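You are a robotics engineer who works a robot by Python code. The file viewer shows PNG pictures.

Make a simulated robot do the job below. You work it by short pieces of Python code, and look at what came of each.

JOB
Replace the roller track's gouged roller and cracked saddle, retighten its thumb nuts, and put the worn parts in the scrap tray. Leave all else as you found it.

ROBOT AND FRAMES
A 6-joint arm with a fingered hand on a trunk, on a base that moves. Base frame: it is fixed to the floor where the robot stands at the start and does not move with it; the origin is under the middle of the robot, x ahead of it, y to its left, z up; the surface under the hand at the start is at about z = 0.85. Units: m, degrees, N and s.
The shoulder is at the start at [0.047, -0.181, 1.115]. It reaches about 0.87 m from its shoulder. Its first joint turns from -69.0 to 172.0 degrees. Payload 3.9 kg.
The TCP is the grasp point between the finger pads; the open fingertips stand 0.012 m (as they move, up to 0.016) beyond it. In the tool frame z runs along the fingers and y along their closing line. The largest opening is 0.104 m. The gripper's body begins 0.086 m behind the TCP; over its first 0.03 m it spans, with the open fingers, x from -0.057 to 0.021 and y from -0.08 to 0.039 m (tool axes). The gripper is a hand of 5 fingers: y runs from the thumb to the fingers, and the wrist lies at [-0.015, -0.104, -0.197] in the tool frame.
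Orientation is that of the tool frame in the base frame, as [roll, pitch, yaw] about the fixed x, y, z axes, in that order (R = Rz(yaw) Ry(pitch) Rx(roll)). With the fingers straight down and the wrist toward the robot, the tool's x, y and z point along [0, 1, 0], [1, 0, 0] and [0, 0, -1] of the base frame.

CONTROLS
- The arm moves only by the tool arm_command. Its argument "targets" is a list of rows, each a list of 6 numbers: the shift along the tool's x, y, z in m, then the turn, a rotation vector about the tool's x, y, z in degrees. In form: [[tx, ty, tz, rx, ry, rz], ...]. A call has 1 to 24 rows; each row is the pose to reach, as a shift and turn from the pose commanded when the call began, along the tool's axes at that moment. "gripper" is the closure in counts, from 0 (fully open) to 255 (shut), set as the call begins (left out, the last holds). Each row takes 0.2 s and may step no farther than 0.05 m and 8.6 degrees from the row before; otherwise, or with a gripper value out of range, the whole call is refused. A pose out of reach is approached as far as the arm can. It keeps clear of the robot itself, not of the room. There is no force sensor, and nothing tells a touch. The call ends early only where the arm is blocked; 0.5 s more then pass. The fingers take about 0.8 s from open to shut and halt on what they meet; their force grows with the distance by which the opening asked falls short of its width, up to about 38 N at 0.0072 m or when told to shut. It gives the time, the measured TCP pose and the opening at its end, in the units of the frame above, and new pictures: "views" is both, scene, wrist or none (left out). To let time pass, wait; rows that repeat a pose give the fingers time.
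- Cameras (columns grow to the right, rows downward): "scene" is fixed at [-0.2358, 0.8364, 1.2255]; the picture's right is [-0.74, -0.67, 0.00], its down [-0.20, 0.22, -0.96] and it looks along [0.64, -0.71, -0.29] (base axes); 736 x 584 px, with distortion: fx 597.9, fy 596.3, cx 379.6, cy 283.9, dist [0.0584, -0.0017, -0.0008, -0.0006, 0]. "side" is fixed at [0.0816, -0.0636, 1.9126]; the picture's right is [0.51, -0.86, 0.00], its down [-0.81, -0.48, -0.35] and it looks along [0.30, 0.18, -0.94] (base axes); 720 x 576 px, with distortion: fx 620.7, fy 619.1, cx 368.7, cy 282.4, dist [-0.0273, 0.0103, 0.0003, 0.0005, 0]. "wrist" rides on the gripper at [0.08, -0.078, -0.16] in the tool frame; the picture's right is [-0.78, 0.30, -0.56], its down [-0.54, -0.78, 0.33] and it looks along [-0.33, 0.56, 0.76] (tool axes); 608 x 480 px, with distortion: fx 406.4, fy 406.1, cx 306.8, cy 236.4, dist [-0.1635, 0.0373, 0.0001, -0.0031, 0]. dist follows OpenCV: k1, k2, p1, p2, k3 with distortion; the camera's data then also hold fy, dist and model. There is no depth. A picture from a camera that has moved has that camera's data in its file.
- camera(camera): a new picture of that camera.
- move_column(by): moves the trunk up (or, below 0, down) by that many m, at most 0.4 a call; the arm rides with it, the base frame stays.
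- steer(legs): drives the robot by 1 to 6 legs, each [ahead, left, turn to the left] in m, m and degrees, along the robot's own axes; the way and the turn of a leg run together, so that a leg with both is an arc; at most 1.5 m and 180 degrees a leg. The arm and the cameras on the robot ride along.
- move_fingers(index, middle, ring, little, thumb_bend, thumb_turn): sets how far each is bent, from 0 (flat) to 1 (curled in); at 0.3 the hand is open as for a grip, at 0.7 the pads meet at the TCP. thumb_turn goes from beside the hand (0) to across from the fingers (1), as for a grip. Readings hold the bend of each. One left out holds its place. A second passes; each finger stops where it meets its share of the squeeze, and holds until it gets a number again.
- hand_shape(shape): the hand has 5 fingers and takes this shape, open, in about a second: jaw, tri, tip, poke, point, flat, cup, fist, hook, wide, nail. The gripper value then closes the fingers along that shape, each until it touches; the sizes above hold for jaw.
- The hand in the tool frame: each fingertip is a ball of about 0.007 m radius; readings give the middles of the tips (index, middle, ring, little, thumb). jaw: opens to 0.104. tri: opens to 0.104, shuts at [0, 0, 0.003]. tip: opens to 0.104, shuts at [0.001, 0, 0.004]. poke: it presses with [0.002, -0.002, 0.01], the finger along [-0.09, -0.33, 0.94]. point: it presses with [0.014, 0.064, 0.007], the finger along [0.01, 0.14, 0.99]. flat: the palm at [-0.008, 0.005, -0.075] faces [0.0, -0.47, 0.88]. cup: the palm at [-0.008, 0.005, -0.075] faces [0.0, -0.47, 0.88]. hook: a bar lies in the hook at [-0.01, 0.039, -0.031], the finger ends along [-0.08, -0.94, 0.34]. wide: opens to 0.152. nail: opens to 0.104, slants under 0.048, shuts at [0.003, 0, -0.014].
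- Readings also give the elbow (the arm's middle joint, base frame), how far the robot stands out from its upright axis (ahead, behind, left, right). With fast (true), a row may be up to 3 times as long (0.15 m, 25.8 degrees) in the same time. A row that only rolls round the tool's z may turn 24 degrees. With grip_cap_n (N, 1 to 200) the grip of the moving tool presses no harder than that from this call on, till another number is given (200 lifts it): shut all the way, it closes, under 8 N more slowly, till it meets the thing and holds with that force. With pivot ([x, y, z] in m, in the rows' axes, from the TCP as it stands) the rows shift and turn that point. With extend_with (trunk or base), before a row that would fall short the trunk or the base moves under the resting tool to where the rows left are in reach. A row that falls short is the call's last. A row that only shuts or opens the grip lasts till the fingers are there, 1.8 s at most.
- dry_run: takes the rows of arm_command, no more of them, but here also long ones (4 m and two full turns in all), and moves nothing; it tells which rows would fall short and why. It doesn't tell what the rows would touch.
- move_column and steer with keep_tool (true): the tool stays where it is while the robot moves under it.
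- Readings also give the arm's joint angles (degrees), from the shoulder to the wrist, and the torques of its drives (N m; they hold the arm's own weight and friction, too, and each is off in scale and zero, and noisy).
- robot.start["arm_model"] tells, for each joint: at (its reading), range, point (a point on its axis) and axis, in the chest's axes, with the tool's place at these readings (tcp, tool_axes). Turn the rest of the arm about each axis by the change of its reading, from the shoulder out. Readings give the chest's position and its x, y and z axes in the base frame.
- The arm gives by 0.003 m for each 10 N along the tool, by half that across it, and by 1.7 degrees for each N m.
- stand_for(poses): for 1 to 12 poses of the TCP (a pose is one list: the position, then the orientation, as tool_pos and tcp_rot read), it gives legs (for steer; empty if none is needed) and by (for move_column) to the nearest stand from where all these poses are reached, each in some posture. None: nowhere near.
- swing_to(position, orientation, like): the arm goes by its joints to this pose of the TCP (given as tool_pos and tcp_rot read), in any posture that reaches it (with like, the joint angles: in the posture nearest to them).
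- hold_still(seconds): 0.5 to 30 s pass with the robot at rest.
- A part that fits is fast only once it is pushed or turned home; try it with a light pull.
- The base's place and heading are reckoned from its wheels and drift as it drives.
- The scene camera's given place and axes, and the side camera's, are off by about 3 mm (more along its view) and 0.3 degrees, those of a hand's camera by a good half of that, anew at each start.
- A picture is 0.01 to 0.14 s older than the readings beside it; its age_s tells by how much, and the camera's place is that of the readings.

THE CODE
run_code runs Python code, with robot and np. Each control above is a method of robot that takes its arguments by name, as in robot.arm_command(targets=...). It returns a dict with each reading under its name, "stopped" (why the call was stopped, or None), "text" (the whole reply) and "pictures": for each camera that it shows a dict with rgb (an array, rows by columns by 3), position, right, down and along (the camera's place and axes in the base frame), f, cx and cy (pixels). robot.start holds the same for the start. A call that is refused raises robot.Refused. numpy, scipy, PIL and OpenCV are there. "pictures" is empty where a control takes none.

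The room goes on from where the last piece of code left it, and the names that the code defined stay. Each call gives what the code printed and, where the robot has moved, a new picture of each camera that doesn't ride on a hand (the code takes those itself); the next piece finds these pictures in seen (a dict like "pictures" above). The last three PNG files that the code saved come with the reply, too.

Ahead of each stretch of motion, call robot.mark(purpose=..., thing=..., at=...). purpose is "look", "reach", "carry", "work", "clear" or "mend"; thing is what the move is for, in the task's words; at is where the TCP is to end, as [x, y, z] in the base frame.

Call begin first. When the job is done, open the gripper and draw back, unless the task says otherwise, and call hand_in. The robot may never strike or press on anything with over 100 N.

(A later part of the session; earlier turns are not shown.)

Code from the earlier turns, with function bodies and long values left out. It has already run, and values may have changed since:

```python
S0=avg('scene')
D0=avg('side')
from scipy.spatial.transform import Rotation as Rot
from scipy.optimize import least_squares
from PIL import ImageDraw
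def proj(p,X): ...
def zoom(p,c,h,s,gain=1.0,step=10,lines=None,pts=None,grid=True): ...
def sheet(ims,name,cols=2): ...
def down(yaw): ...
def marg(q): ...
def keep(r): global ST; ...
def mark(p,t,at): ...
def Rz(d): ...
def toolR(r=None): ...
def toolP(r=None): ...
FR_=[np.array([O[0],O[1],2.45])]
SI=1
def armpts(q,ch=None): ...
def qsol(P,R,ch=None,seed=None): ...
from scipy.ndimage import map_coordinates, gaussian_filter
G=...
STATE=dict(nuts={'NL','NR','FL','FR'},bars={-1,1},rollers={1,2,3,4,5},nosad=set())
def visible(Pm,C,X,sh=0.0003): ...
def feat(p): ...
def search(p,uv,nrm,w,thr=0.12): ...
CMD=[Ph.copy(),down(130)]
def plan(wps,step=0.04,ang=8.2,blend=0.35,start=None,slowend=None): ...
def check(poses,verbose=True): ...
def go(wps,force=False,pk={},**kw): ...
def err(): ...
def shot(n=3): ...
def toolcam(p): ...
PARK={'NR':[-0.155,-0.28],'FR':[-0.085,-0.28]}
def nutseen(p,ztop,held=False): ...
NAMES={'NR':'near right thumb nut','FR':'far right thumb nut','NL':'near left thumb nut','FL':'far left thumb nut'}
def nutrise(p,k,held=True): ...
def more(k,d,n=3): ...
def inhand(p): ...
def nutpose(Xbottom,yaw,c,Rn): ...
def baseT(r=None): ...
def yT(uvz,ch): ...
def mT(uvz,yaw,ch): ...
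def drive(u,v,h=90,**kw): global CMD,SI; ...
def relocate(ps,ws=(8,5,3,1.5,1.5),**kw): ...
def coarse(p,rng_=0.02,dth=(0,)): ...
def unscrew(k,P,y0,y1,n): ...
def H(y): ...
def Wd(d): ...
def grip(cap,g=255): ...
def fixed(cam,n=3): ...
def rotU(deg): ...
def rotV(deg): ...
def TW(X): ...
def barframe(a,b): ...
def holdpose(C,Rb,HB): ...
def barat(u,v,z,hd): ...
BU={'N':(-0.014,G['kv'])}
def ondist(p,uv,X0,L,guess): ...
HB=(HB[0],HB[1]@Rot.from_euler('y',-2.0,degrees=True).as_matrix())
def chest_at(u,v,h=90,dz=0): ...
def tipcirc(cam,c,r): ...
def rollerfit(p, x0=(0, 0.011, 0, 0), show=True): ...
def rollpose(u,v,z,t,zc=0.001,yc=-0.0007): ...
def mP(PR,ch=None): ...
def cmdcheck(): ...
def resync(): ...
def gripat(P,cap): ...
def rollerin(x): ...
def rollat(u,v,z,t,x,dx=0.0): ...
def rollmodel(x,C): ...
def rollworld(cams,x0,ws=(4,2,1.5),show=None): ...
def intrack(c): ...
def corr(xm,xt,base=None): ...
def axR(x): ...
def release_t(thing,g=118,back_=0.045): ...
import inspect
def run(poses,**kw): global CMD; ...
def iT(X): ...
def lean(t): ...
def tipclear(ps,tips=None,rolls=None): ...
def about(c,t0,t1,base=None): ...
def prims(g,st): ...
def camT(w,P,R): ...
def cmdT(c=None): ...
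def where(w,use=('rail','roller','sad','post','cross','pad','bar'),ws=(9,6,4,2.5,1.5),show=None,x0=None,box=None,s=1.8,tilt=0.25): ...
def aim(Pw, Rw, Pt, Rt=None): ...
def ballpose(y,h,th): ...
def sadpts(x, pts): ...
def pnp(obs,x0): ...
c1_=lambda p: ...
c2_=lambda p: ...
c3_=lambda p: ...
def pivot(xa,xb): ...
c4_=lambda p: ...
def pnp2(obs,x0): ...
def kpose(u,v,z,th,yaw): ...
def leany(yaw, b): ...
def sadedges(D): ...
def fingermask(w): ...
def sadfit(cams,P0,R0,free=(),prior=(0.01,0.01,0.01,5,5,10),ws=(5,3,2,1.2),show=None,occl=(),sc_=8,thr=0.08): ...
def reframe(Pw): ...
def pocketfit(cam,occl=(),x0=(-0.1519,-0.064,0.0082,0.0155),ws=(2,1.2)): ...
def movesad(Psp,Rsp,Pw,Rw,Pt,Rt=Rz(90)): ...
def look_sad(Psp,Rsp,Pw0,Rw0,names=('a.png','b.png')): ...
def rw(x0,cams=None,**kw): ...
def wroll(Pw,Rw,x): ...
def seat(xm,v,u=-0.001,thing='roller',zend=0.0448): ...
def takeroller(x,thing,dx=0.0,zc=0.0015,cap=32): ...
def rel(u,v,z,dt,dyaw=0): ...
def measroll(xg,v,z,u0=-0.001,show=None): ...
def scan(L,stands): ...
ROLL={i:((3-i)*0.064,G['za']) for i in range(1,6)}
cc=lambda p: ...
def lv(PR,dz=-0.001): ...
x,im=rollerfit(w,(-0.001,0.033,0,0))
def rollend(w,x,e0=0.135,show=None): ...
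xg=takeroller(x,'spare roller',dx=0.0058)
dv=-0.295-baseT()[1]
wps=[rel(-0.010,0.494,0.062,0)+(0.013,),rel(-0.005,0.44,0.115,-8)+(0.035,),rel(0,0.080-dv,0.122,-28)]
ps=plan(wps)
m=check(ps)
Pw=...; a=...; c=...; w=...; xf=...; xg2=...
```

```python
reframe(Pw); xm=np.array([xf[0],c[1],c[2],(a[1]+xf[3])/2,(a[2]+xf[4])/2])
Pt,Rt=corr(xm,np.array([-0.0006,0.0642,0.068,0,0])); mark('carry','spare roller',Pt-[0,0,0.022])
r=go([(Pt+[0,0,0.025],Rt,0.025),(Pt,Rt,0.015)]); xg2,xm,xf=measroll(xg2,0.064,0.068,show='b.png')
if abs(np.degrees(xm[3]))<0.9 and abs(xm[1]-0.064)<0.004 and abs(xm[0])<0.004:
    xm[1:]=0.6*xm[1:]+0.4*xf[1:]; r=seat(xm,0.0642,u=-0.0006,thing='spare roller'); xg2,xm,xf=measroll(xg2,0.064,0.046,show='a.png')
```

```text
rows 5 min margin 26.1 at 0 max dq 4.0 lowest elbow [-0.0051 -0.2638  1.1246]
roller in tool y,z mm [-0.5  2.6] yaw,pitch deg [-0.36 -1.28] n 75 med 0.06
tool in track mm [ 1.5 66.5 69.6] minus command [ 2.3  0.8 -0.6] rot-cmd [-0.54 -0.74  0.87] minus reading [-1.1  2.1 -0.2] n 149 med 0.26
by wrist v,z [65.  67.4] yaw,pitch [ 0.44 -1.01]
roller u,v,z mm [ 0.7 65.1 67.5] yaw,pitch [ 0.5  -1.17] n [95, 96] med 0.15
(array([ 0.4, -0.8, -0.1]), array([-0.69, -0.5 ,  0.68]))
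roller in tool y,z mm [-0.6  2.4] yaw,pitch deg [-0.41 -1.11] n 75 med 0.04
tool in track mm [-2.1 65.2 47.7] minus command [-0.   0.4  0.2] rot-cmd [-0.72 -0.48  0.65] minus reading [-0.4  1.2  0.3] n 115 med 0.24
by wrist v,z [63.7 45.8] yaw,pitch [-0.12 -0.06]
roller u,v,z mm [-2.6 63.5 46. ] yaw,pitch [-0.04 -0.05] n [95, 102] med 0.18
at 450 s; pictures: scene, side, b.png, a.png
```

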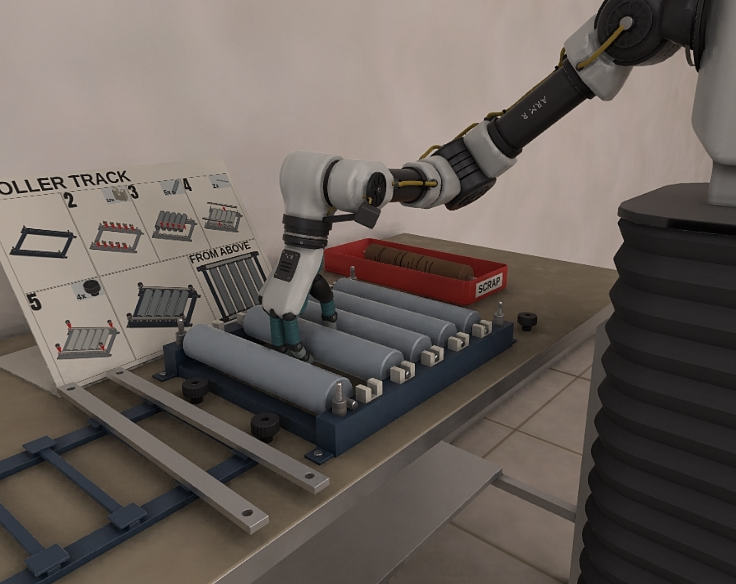

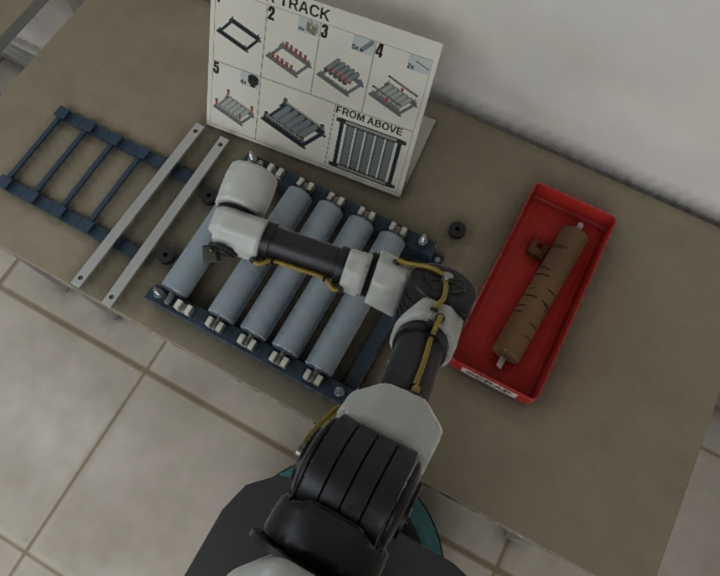

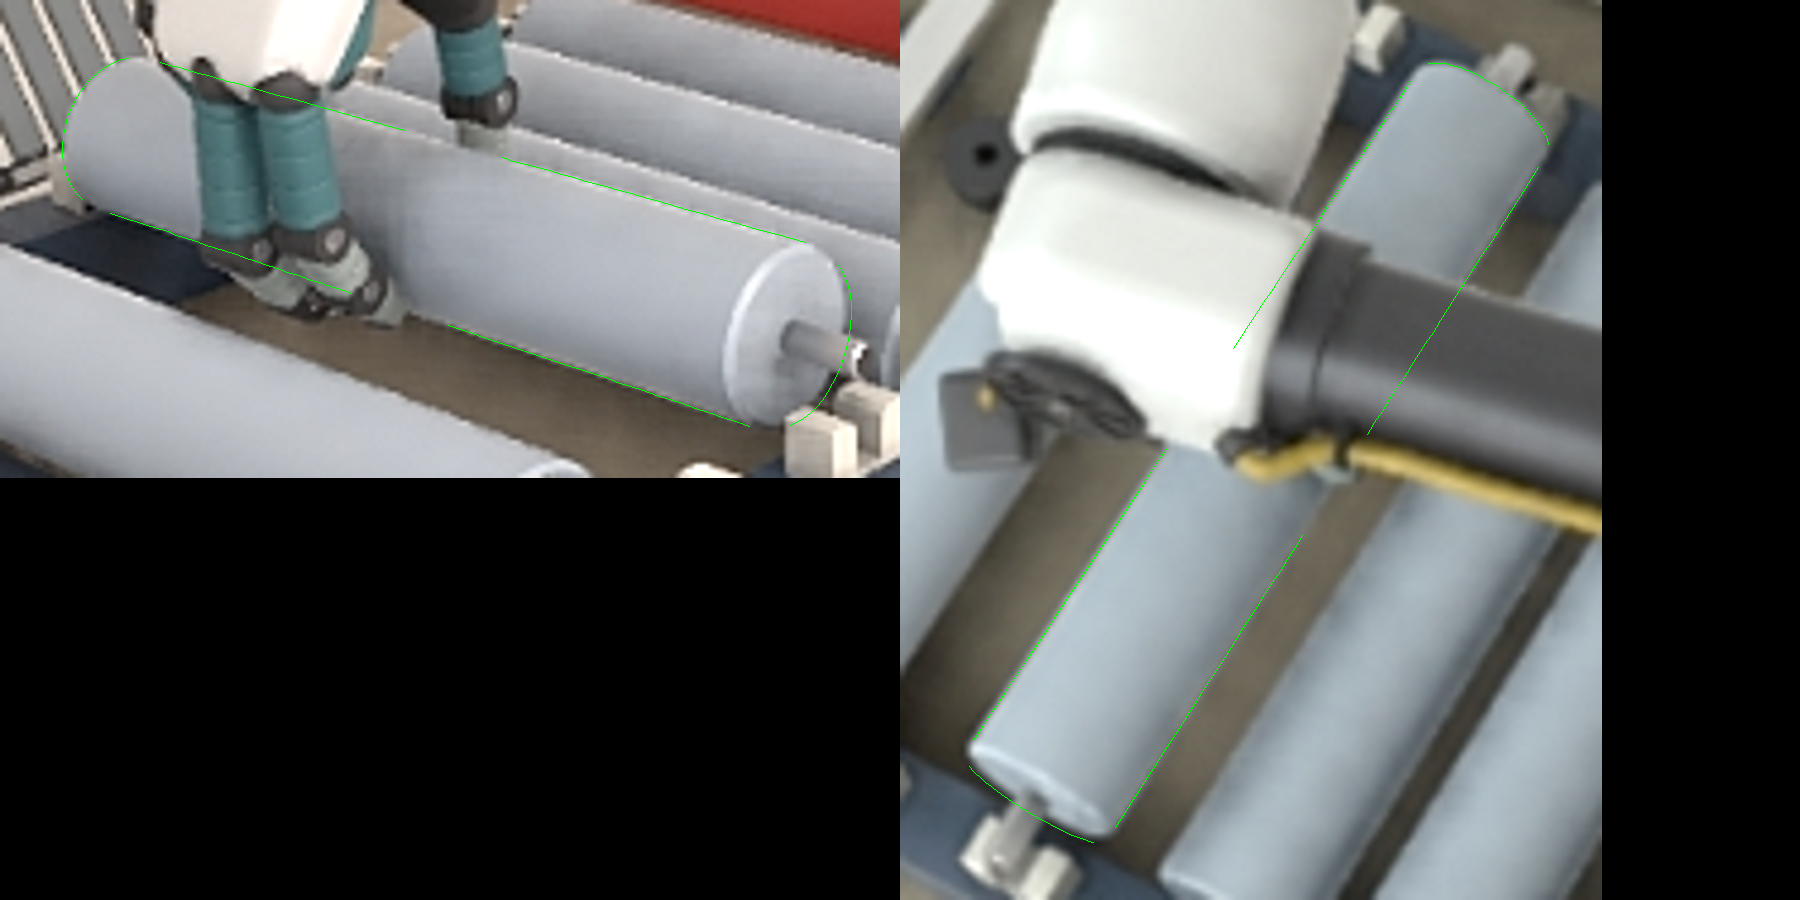

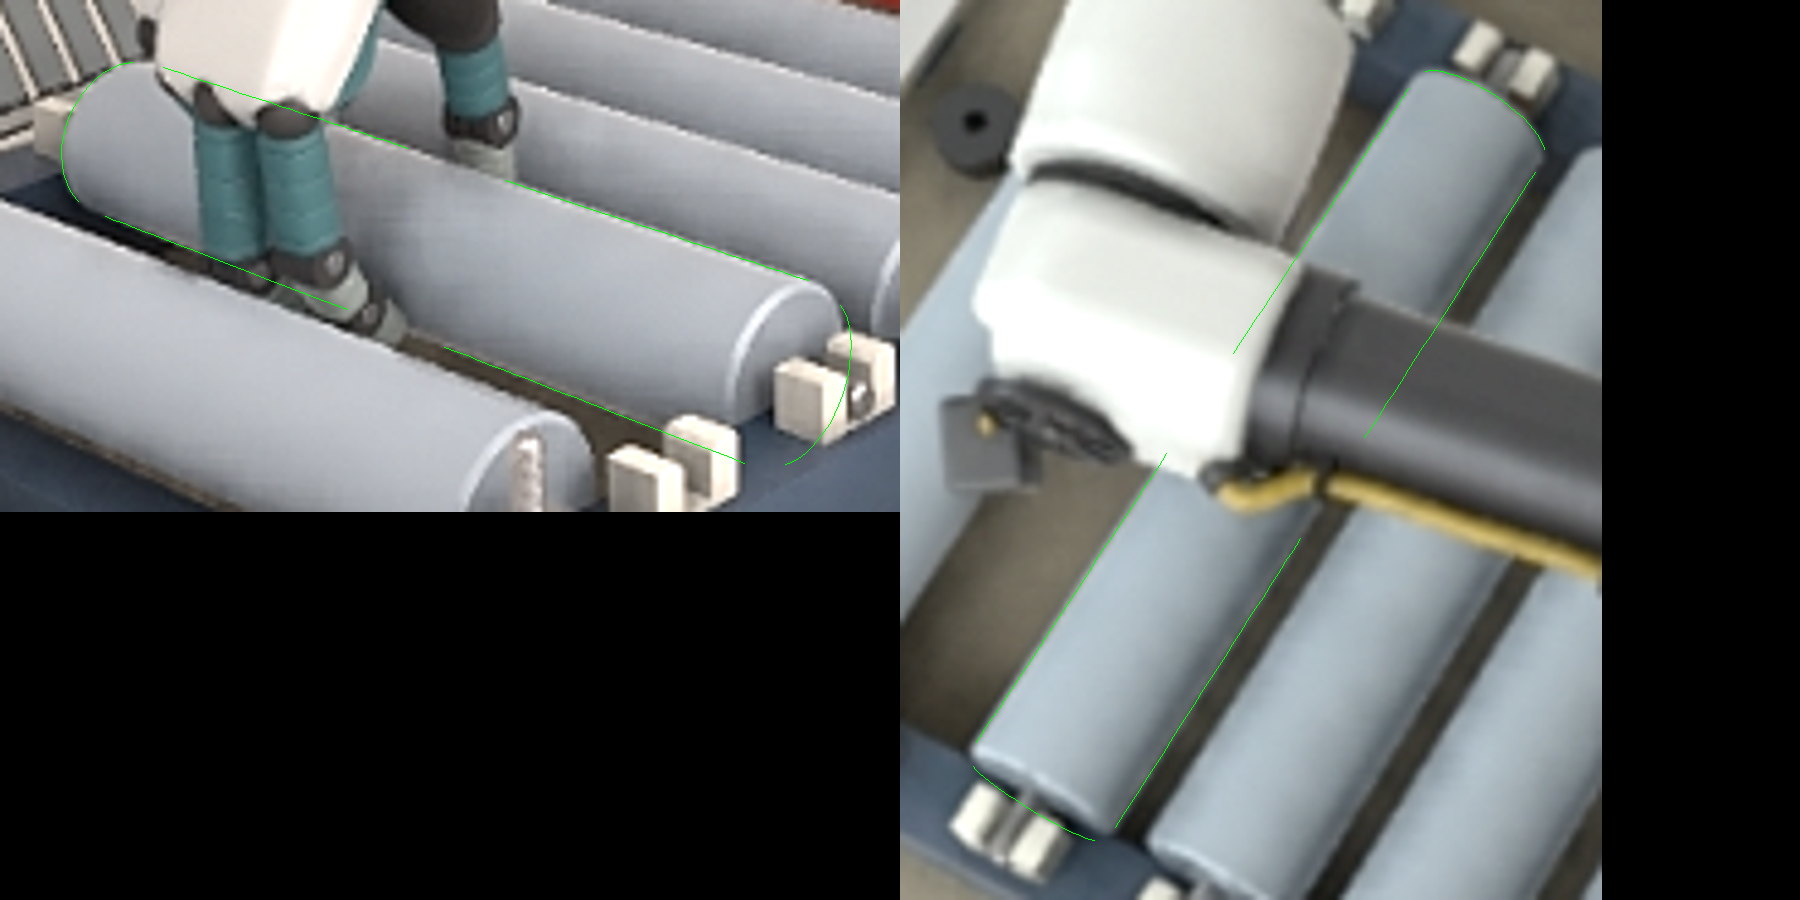

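```python
STATE['rollers'].add(2)
zt=CMD[1][:,2].copy(); Pa=CMD[0].copy()+Wd([0.0008,0,0]); mark('clear','spare roller',Pa-zt*0.03)
r=run([(Pa-zt*s,CMD[1]) for s in (0.0005,0.0015,0.012,0.028)],gripper=122)
xp1=rw([-0.003,0.158,0.045,-0.01,0]); ROLL[1]=(xp1[1],0.045)
R1=Rz(np.degrees(xp1[3])-0.5)@lean(-24); P1=TW([xp1[0]+0.001,xp1[1]+0.001,0.045+0.001])-R1@[0,-0.001,0.0015]; pre=P1-0.03*R1[:,2]
wps=[(TW([0,0.084,0.100]),lean(-22),0.03),(TW([0,0.125,0.108]),lean(-19)),(TW([-0.001,0.170,0.100]),lean(-21)),(pre,R1,0.02)]
ps=plan(wps); m=check(ps); print(tipclear(ps).min(1))
if m>5 and tipclear(ps).min()>4:
    mark('reach','roller parked on the rails',P1); r=run(ps); print(err())
    w=shot(); x,im=rollerfit(w,(-0.001,0.0315,0,0)); im.save('a.png'); e=rollend(w,x)
```

```text
roller u,v,z mm [  0.  162.4  44.7] yaw,pitch [ 0.17 -0.44] n [125, 69] med 0.16
rows 6 min margin 20.0 at 3 max dq 11.0 lowest elbow [-0.0959 -0.1285  1.0848]
[17.5 20.  12.7 17.1 14.9 12.8]
(array([-1. , -3.4, -3.5]), array([-0.58, -0.33,  0.73]))
roller in tool y,z mm [-0.7 29.4] yaw,pitch deg [-0.39 -0.17] n 80 med 0.05
near end at tool x 135.0 3.9
at 454 s; pictures: scene, side, a.png
```

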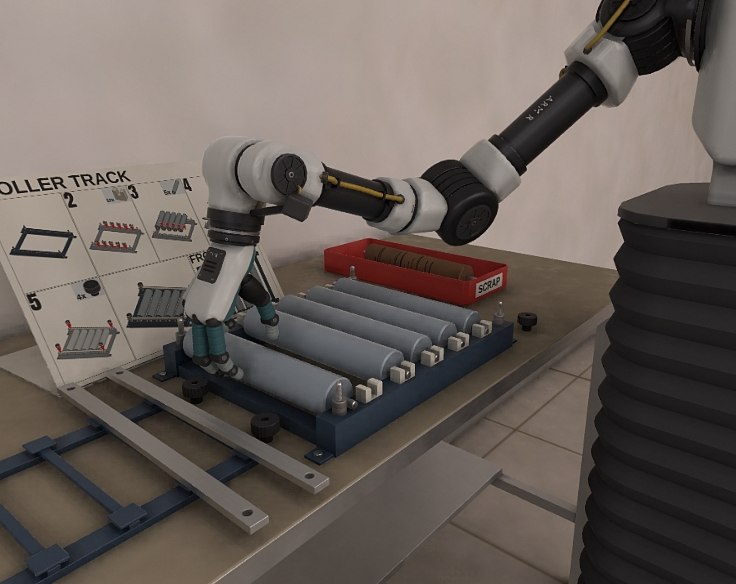

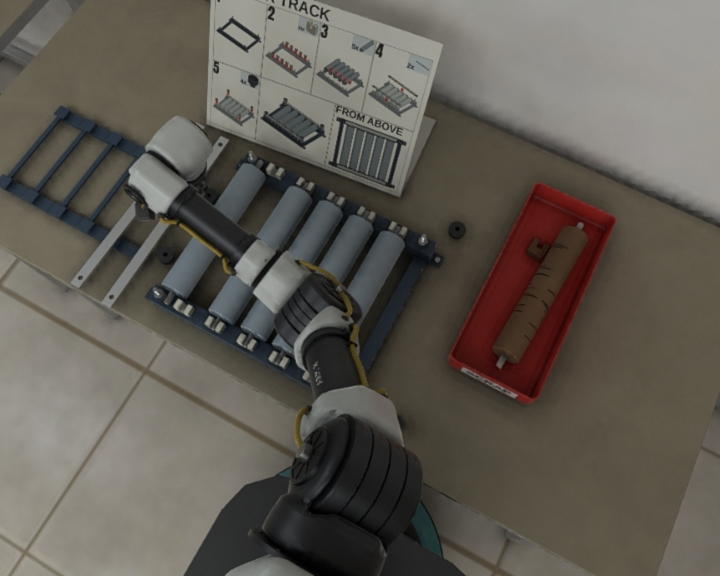

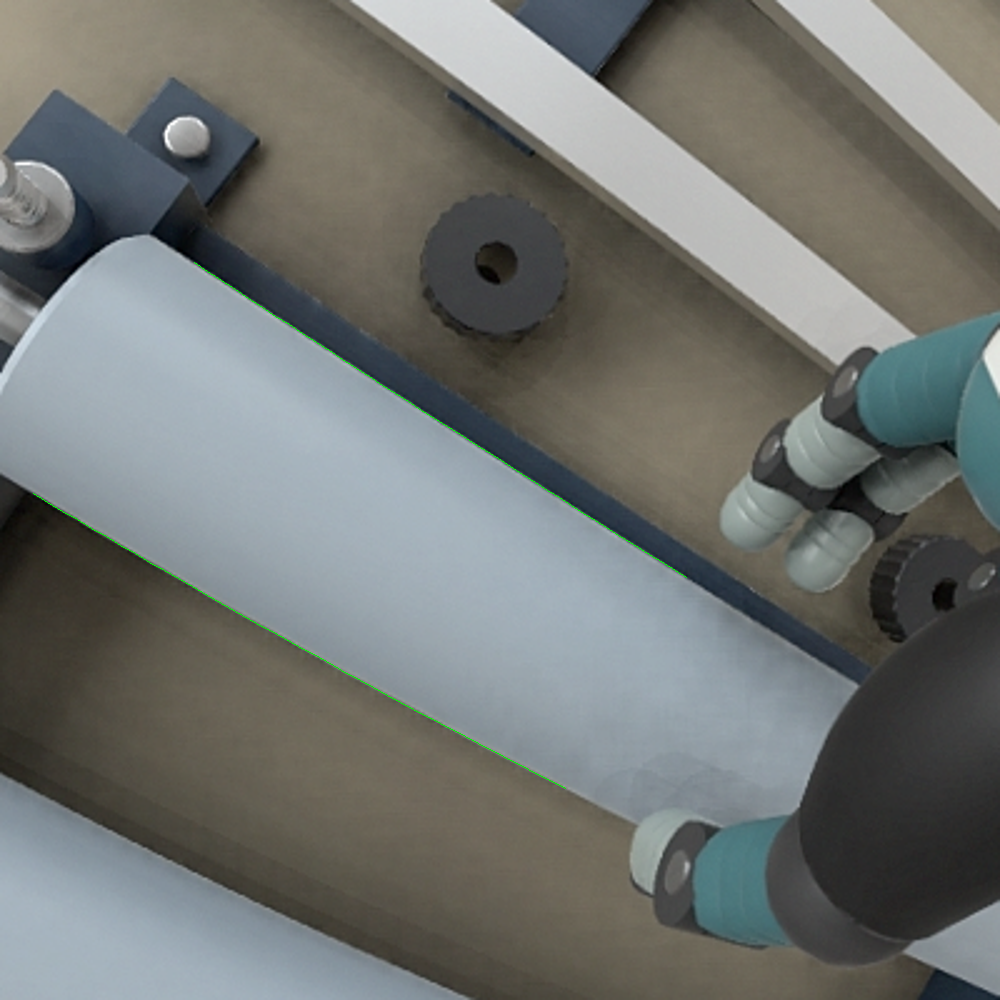

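```python
Pw,Rw=where(w); c,a=wroll(Pw,Rw,x)
xg=takeroller(x,'roller parked on the rails',dx=0.0); STATE['extra']=set()
GR=(CMD[0].copy(),CMD[1].copy()); cg=CMD[0]+CMD[1]@[0,xg[0],xg[1]]; c0T=np.array([-0.001,c[1],0.045])
mark('carry','roller parked on the rails',rel(-0.001,0.128,0.046,0)[0])
wps=[rel(-0.001,c[1]-0.002,0.071,0)+(0.012,),rel(-0.001,0.146,0.079,0)+(0.015,),rel(-0.0006,0.1285,0.073,0)+(0.015,)]
ps=plan(wps); m=check(ps)
if m>3 and abs(xg[1]-0.002)<0.003:
    r=run(ps); print(err()); xg2,xm,xf=measroll(xg,0.128,0.072,show='b.png')
```

```text
tool in track mm [ -0.6 176.   70.4] minus command [-1.7 -1.1 -3.9] rot-cmd [-0.23 -0.59  0.69] minus reading [-0.5  2.2 -0.5] n 167 med 0.26
by wrist v,z [163.2  43.9] yaw,pitch [0.64 0.28]
(array([ 0.4, -2.1, -2. ]), array([-0.58, -0.33,  0.83])) 0.0372
roller in tool y,z mm [-0.7  3.3] yaw,pitch deg [-0.29 -0.17] n 75 med 0.05
rows 6 min margin 19.5 at 3 max dq 4.0 lowest elbow [-0.098  -0.1381  1.0764]
(array([ 0.7, -1.6, -1.5]), array([-0.48, -0.33,  0.73]))
roller in tool y,z mm [-0.3  3.8] yaw,pitch deg [ 0.06 -0.01] n 75 med 0.05
tool in track mm [  1.9 130.3  74.2] minus command [ 0.4 -0.8 -2.6] rot-cmd [-0.27 -0.63  0.62] minus reading [-0.2  0.8 -1.1] n 215 med 0.46
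by wrist v,z [128.5  70.9] yaw,pitch [0.23 0.65]
roller u,v,z mm [  1.  128.4  71.9] yaw,pitch [0.15 0.34] n [105, 113] med 0.17
at 459 s; pictures: scene, side, b.png
```

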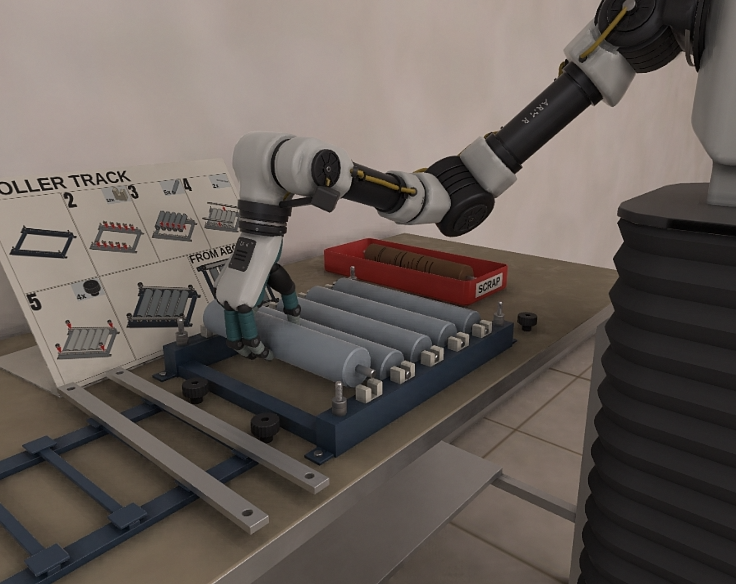

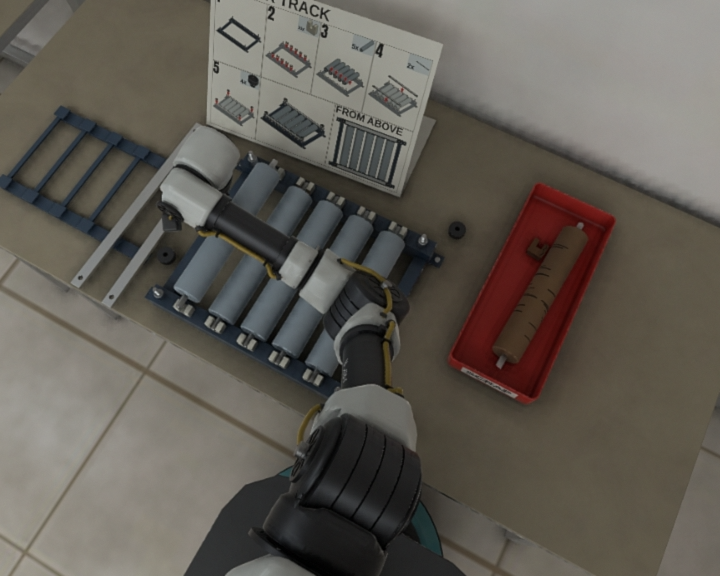

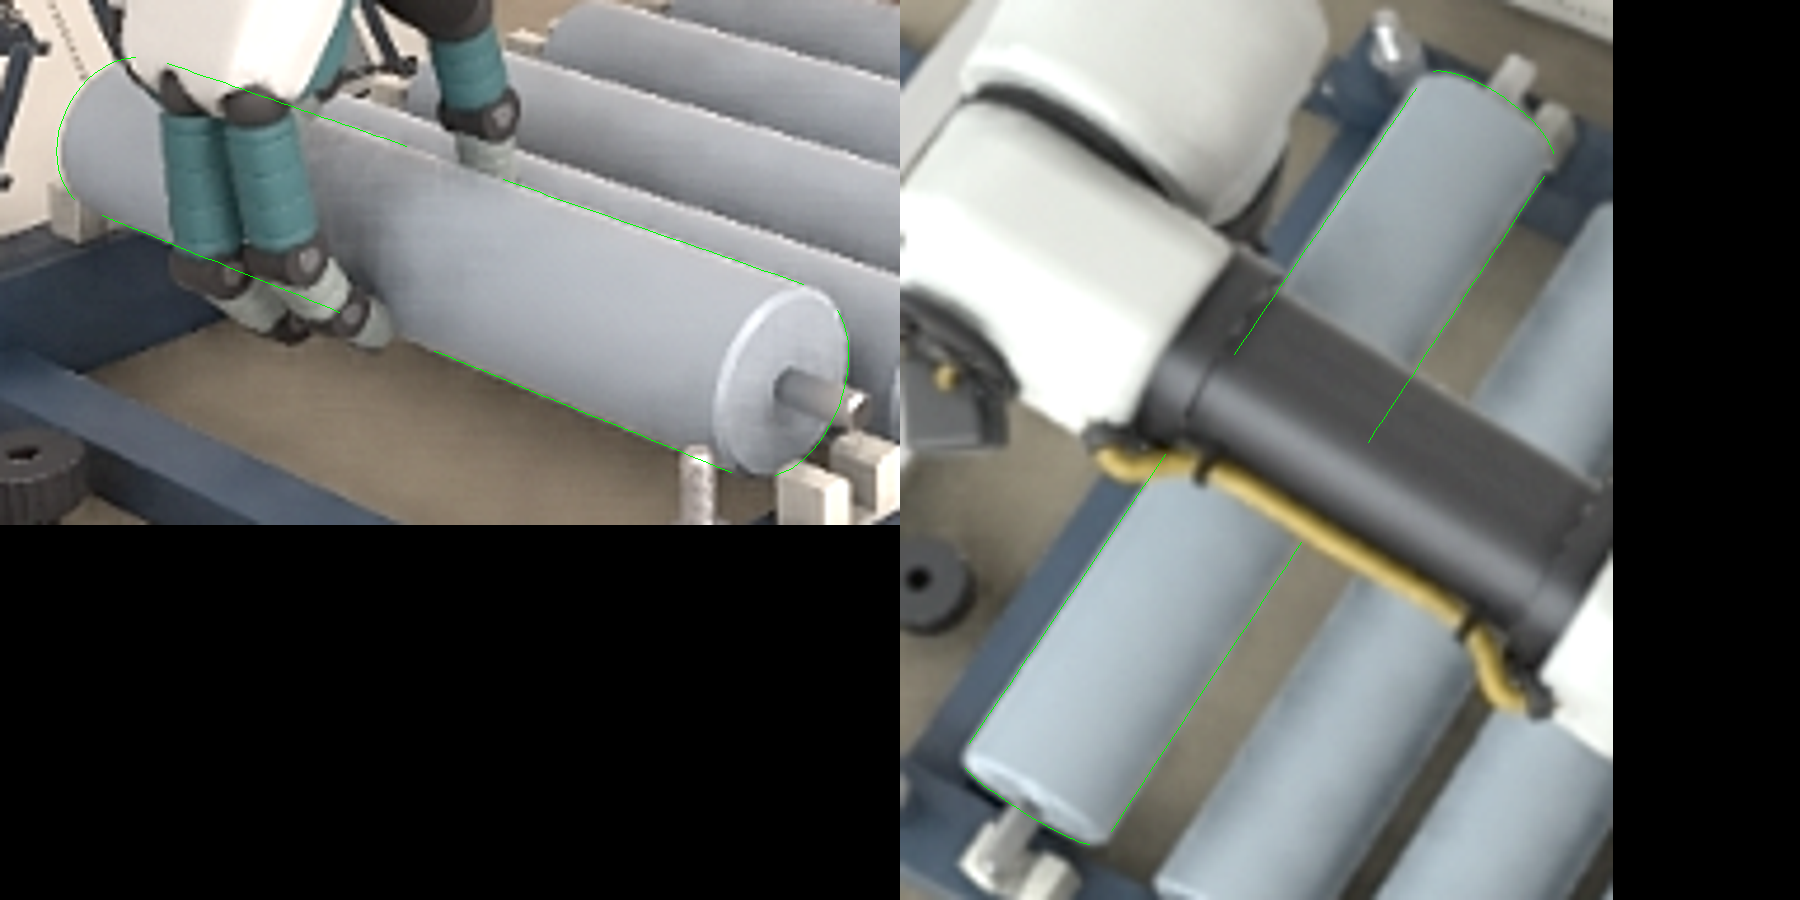

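```python
xm[1:]=0.5*xm[1:]+0.5*xf[1:]; r=seat(xm,0.128,u=0.0003,thing='roller parked on the rails'); xg2,xm,xf=measroll(xg2,0.128,0.046,show='a.png')
print(HB,BU,PARK,NAMES)
```

```text
(array([ 2.7, -2.2, -0.4]), array([-0.87, -0.54,  0.92]))
roller in tool y,z mm [-0.3  3.7] yaw,pitch deg [ 0.18 -0.15] n 75 med 0.05
tool in track mm [  1.4 129.9  48.2] minus command [ 0.6 -0.7 -2. ] rot-cmd [-0.68 -0.97  0.8 ] minus reading [-1.9  1.6 -1.6] n 167 med 0.48
by wrist v,z [128.   44.9] yaw,pitch [0.05 0.42]
roller u,v,z mm [ -0.9 128.2  46.1] yaw,pitch [ 0.1  -0.08] n [88, 112] med 0.23
(array([-0.0319, -0.003 ,  0.002 ]), array([[ 0.9936,  0.    , -0.1132],
       [-0.    , -1.    ,  0.    ],
       [-0.1132, -0.    , -0.9936]])) {'N': (-0.014, np.float64(0.26585148952931387)), 'F': (-0.014, np.float64(0.3321268207056399))} {'NR': [-0.155, -0.28], 'FR': [0.215, -0.22], 'FL': [0.06, 0.226], 'NL': [-0.082, 0.223]} {'NR': 'near right thumb nut', 'FR': 'far right thumb nut', 'NL': 'near left thumb nut', 'FL': 'far left thumb nut'}
at 460 s; pictures: scene, side, a.png
```

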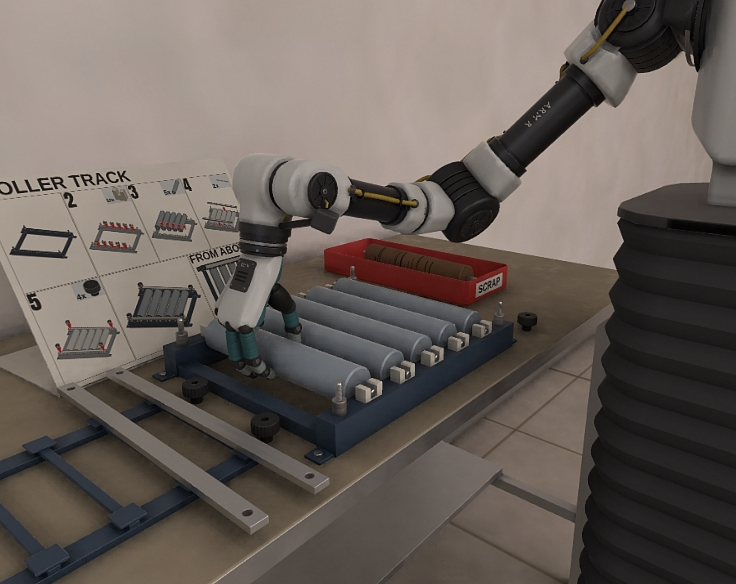

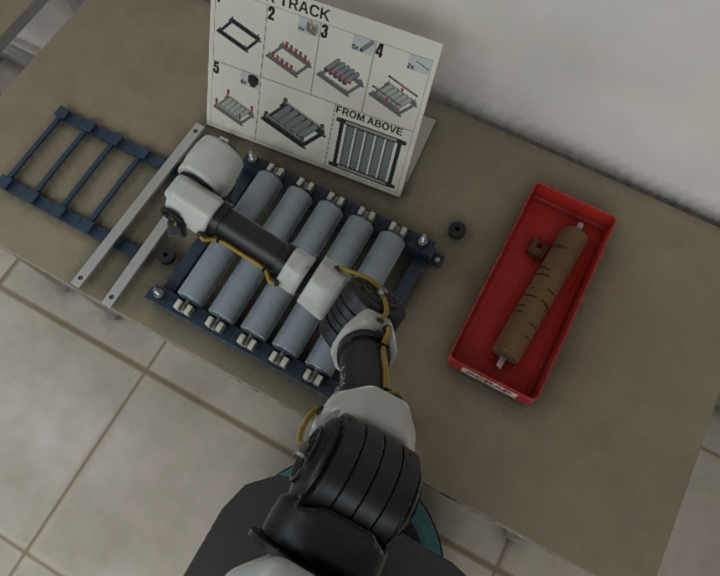

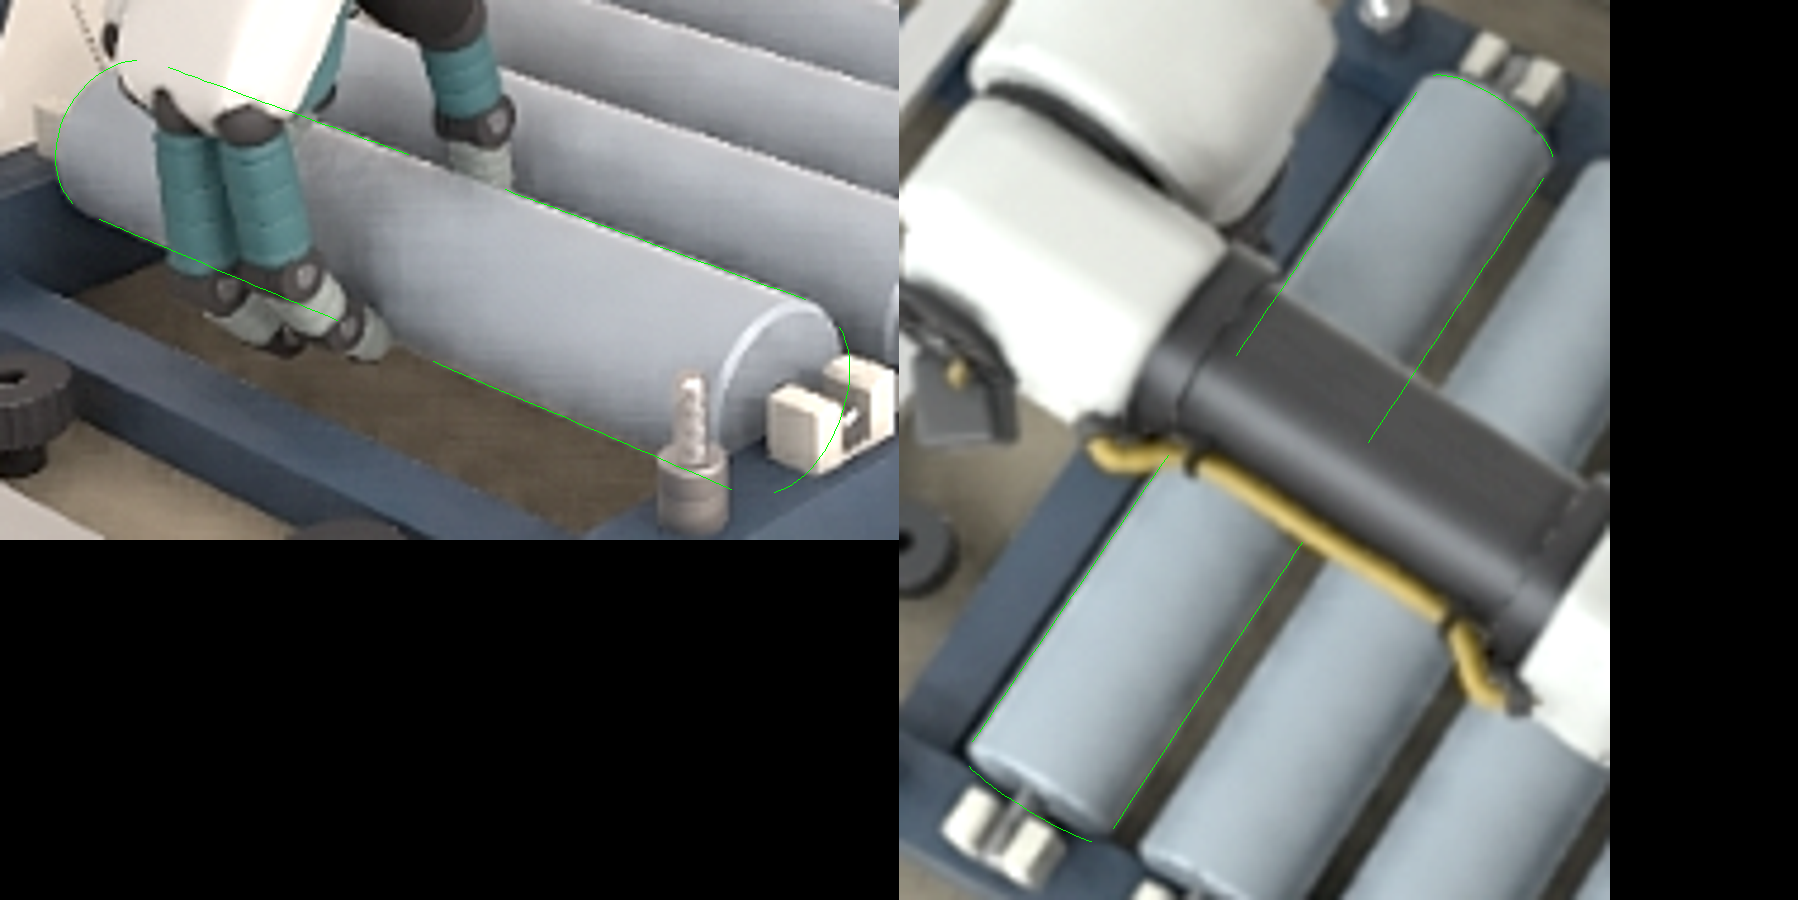

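```python
STATE['rollers'].add(1)
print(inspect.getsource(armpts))
BD=dict(L=0.195,W=0.0102,T=0.007,hs=0.1779,hr=0.0047)
def barR(x): return Rot.from_euler('ZYX',[x[3],-x[4],x[5]]).as_matrix()   # heading, slope of its +x end, roll (rad); origin: middle of the top face
def baredges(D=BD):
    L,Wb,T,hs,hr=[D[k] for k in('L','W','T','hs','hr')]; X=[];Tn=[];nm=[]; t=np.linspace(-1,1,60)[:,None]*(L-0.004); o=np.linspace(-0.75,0.75,7)[:,None]; a=np.linspace(0,2*np.pi,16,endpoint=False)[:,None]; E=np.eye(3)
    for z in (0,-T):
        for s in (-1,1):
            X.append(t*E[0]+[0,s*Wb,z]); Tn.append(np.tile(E[0],(60,1))); nm+=['side']*60
            X.append(o*Wb*E[1]+[s*L,0,z]); Tn.append(np.tile(E[1],(7,1))); nm+=['end']*7
    for s in (-1,1):
        X.append(hr*(np.cos(a)*E[0]+np.sin(a)*E[1])+[s*hs,0,0]); Tn.append(-np.sin(a)*E[0]+np.cos(a)*E[1]); nm+=['hole']*16
    return np.vstack(X),np.vstack(Tn),np.array(nm)
def segdist(C,X,a,b):  # distance between the sight lines C-X and the segment a-b
    S=a+(b-a)*np.linspace(0,1,25)[:,None]; D=X-C; Ln=np.linalg.norm(D,axis=1,keepdims=True); D=D/Ln
    t=np.clip((S-C)@D.T,0,Ln.T); return np.linalg.norm(S[:,None]-(C+t[...,None]*D[None]),axis=2).min(0)
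def armfree(C,X):
    A={k:iT(v) for k,v in armpts(np.array(ST['joint angles'],float)).items()}; P=iT(toolP()); R=Rz(-FR_[SI][2])@toolR(); T=lambda p:P+R@np.array(p)
    caps=[(A['shoulder'],A['elbow'],0.075),(A['elbow'],T([-0.015,-0.104,-0.197]),0.075),(T([-0.015,-0.104,-0.197]),T([-0.015,-0.06,-0.13]),0.07),(T([-0.015,-0.05,-0.12]),T([-0.015,0.015,-0.06]),0.052),(T([0,0.025,-0.05]),T([0,0.015,0]),0.022),(T([0,-0.045,-0.06]),T([0,-0.015,0]),0.018),(T([0.08,-0.078,-0.16]),T([0,-0.078,-0.16]),0.022)]
    return np.all([segdist(C,X,a,b)>r for a,b,r in caps],axis=0)
def barfit(cams,x0,ws=(3,2,1.3,1),show=None,arm=True,state=None,free=(),holes=True,rollsd=3):
    x=np.r_[np.array(x0,float),[BD[k] for k in free]]; xs=x.copy(); Pm=[(p[0],p[1]-[0,0,G['z0']])+p[2:] for p in prims(G,state or STATE) if p[-1]!='bar' and not(p[-1]=='obst' and p[0]=='box')]
    dims=lambda x:{**BD,**dict(zip(free,x[6:]))}; X0=baredges()[0]
    for w_ in ws:
        X,Tn,nm=baredges(dims(x)); R=barR(x); Xw=x[:3]+X@R.T; M=[]
        for c in cams:
            uv=proj(c,Xw); Hh_,Ww=c['rgb'].shape[:2]; B=[('box',np.array([0,0,-BD['T']/2]),np.array([dims(x)['L'],dims(x)['W'],BD['T']/2]),'b')]
            k=visible(B,(c['position']-x[:3])@R,X,0.0003)&visible(Pm,c['position'],Xw,0.0005)&(uv[:,0]>6)&(uv[:,0]<Ww-7)&(uv[:,1]>6)&(uv[:,1]<Hh_-7)&((Xw-c['position'])@c['along']>0.65*np.linalg.norm(Xw-c['position'],axis=1))
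            if not holes: k&=nm!='hole'
            if 'mask' in c: k[k]&=c['mask'][uv[k,1].astype(int),uv[k,0].astype(int)]==0
            elif arm: k&=armfree(c['position'],Xw)
            idx=np.where(k)[0]; t=proj(c,Xw[idx]+1e-4*Tn[idx]@R.T)-uv[idx]; t/=np.linalg.norm(t,axis=1,keepdims=True); nr=np.stack([-t[:,1],t[:,0]],1)
            off,ok=search(c,uv[idx],nr,w_*(2 if 'mask' in c else 1),0.15); M.append((idx[ok],(uv[idx]+off[:,None]*nr)[ok],nr[ok]))
        wt=np.concatenate([np.where(nm[i]=='side',0.6,1.0) for i,_,_ in M])
        def f(x,raw=False):
            X=baredges(dims(x))[0] if free else X0; Xw=x[:3]+X@barR(x).T; e=np.concatenate([((proj(c,Xw[i])-m)*n).sum(1) for c,(i,m,n) in zip(cams,M)])
            if raw: return e
            return np.r_[wt*np.sign(e)*np.sqrt(np.log1p((e/max(0.35,w_/4))**2)+1e-12),(x[5]-xs[5])/np.radians(rollsd),(x[:5]-xs[:5])/[0.02,0.02,0.02,0.1,0.1],(x[6:]-xs[6:])/0.002]
        s=least_squares(f,x,x_scale=[1e-3]*3+[.005,.005,.05]+[1e-3]*len(free)); x=s.x
    R=barR(x); Hs=np.array([x[:3]+R@[k*BD['hs'],0,-BD['T']] for k in (1,-1)])
    print('holes (underside) +end',(Hs[0]*1e3).round(2),'-end',(Hs[1]*1e3).round(2),'head,slope,roll',np.degrees(x[3:6]).round(2),'n',[(int((nm[i]=='side').sum()),int((nm[i]=='end').sum()),int((nm[i]=='hole').sum())) for i,_,_ in M],'med',np.median(np.abs(f(x,True))).round(2),{k:round(v*1e3,2) for k,v in zip(free,x[6:])})
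    if show:
        ims=[]; X,Tn,nm=baredges(dims(x)); Xw=x[:3]+X@R.T
        for c in cams:
            if 'mask' in c: continue
            B=[('box',np.array([0,0,-BD['T']/2]),np.array([dims(x)['L'],dims(x)['W'],BD['T']/2]),'b')]; k=visible(B,(c['position']-x[:3])@R,X,0.0003)
            for h_ in Hs:
                ctr=proj(c,h_); h=24; s_=10; im=zoom(c,ctr,h,s_,1.5,grid=False); d=ImageDraw.Draw(im); x0_,y0_=int(ctr[0]-h),int(ctr[1]-h)
                for a,b in proj(c,Xw[k]):
                    a,b=(a-x0_+.5)*s_,(b-y0_+.5)*s_; d.ellipse([a-1,b-1,a+1,b+1],fill=(0,255,0))
                ims.append(im)
        sheet(ims,show,cols=2)
    return x[:6],Hs
cams=[fixed('scene',6),fixed('side',6)]
old=[dict(cams[0],rgb=S0['rgb']),dict(cams[1],rgb=D0['rgb'])]
for o in old: o.pop('feat',None)
st0=dict(nuts={'NL','NR','FL','FR'},bars=set(),rollers={1,2,3,4,5},nosad=set())
for s in (-1,1): barfit(old,[s*G['un'],0,0.0642,np.pi/2,0,0],ws=(1.5,1.2,1),arm=False,state=st0,holes=False,rollsd=0.5)
xN,_=barfit(cams,[BU['N'][0],BU['N'][1],0.025,0,0,0],show='a.png',free=('L','W','hs','hr'),rollsd=0.5)
xF,_=barfit(cams,[BU['F'][0],BU['F'][1],0.025,0,0,0],show='b.png',free=('L','W','hs','hr'),rollsd=0.5)
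```

```text
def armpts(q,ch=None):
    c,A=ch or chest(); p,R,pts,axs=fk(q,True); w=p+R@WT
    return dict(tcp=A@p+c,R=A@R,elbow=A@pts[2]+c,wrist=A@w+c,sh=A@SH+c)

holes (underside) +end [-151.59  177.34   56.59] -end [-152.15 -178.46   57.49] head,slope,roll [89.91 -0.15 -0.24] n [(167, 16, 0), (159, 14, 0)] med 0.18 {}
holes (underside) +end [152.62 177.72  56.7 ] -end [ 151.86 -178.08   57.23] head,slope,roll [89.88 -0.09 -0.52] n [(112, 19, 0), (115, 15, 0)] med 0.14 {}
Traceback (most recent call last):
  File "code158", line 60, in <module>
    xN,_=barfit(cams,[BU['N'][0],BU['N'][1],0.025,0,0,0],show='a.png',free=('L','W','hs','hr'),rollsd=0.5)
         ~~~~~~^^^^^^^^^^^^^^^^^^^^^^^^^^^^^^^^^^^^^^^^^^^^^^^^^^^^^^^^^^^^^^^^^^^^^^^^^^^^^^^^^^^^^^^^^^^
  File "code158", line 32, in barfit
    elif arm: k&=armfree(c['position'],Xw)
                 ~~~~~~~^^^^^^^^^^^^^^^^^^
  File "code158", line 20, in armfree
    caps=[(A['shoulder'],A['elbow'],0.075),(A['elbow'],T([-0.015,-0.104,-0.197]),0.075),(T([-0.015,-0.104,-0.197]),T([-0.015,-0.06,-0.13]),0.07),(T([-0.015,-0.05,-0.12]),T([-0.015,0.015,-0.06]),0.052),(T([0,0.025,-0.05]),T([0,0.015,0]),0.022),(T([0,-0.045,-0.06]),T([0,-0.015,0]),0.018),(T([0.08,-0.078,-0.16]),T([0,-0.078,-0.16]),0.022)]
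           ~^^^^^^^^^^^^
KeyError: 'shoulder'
at 460 s; pictures: none, as the robot has not moved
```

```python
def armfree(C,X):
    A=armpts(np.array(ST['joint angles'],float)); sh,el=iT(A['sh']),iT(A['elbow']); P=iT(toolP()); R=Rz(-FR_[SI][2])@toolR(); T=lambda p:P+R@np.array(p)
    caps=[(sh,el,0.075),(el,T([-0.015,-0.104,-0.197]),0.075),(T([-0.015,-0.104,-0.197]),T([-0.015,-0.06,-0.13]),0.07),(T([-0.015,-0.05,-0.12]),T([-0.015,0.015,-0.06]),0.052),(T([0,0.025,-0.05]),T([0,0.015,0]),0.022),(T([0,-0.045,-0.06]),T([0,-0.015,0]),0.018),(T([0.08,-0.078,-0.16]),T([0,-0.078,-0.16]),0.022)]
    return np.all([segdist(C,X,a,b)>r for a,b,r in caps],axis=0)
xN,_=barfit(cams,[BU['N'][0],BU['N'][1],0.025,0,0,0],ws=(5,3,2,1.3,1),show='a.png',free=('L','W','hs','hr'),rollsd=0.5); print(xN[:3])
xF,_=barfit(cams,[BU['F'][0],BU['F'][1],0.025,0,0,0],ws=(5,3,2,1.3,1),show='b.png',free=('L','W','hs','hr'),rollsd=0.5); print(xF[:3])
```

```text
holes (underside) +end [162.31 265.94  17.58] -end [-193.48  263.53   17.04] head,slope,roll [0.39 0.09 0.47] n [(175, 21, 32), (59, 12, 16)] med 0.13 {'L': np.float64(195.34), 'W': np.float64(10.17), 'hs': np.float64(177.66), 'hr': np.float64(4.17)}
[-0.0156  0.2647  0.0243]
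holes (underside) +end [165.06 326.    17.64] -end [-190.63  334.96   17.06] head,slope,roll [-1.44  0.09  0.58] n [(177, 21, 32), (81, 13, 16)] med 0.12 {'L': np.float64(194.57), 'W': np.float64(10.07), 'hs': np.float64(177.42), 'hr': np.float64(4.25)}
[-0.0128  0.3304  0.0243]
at 460 s; pictures: a.png, b.png
```

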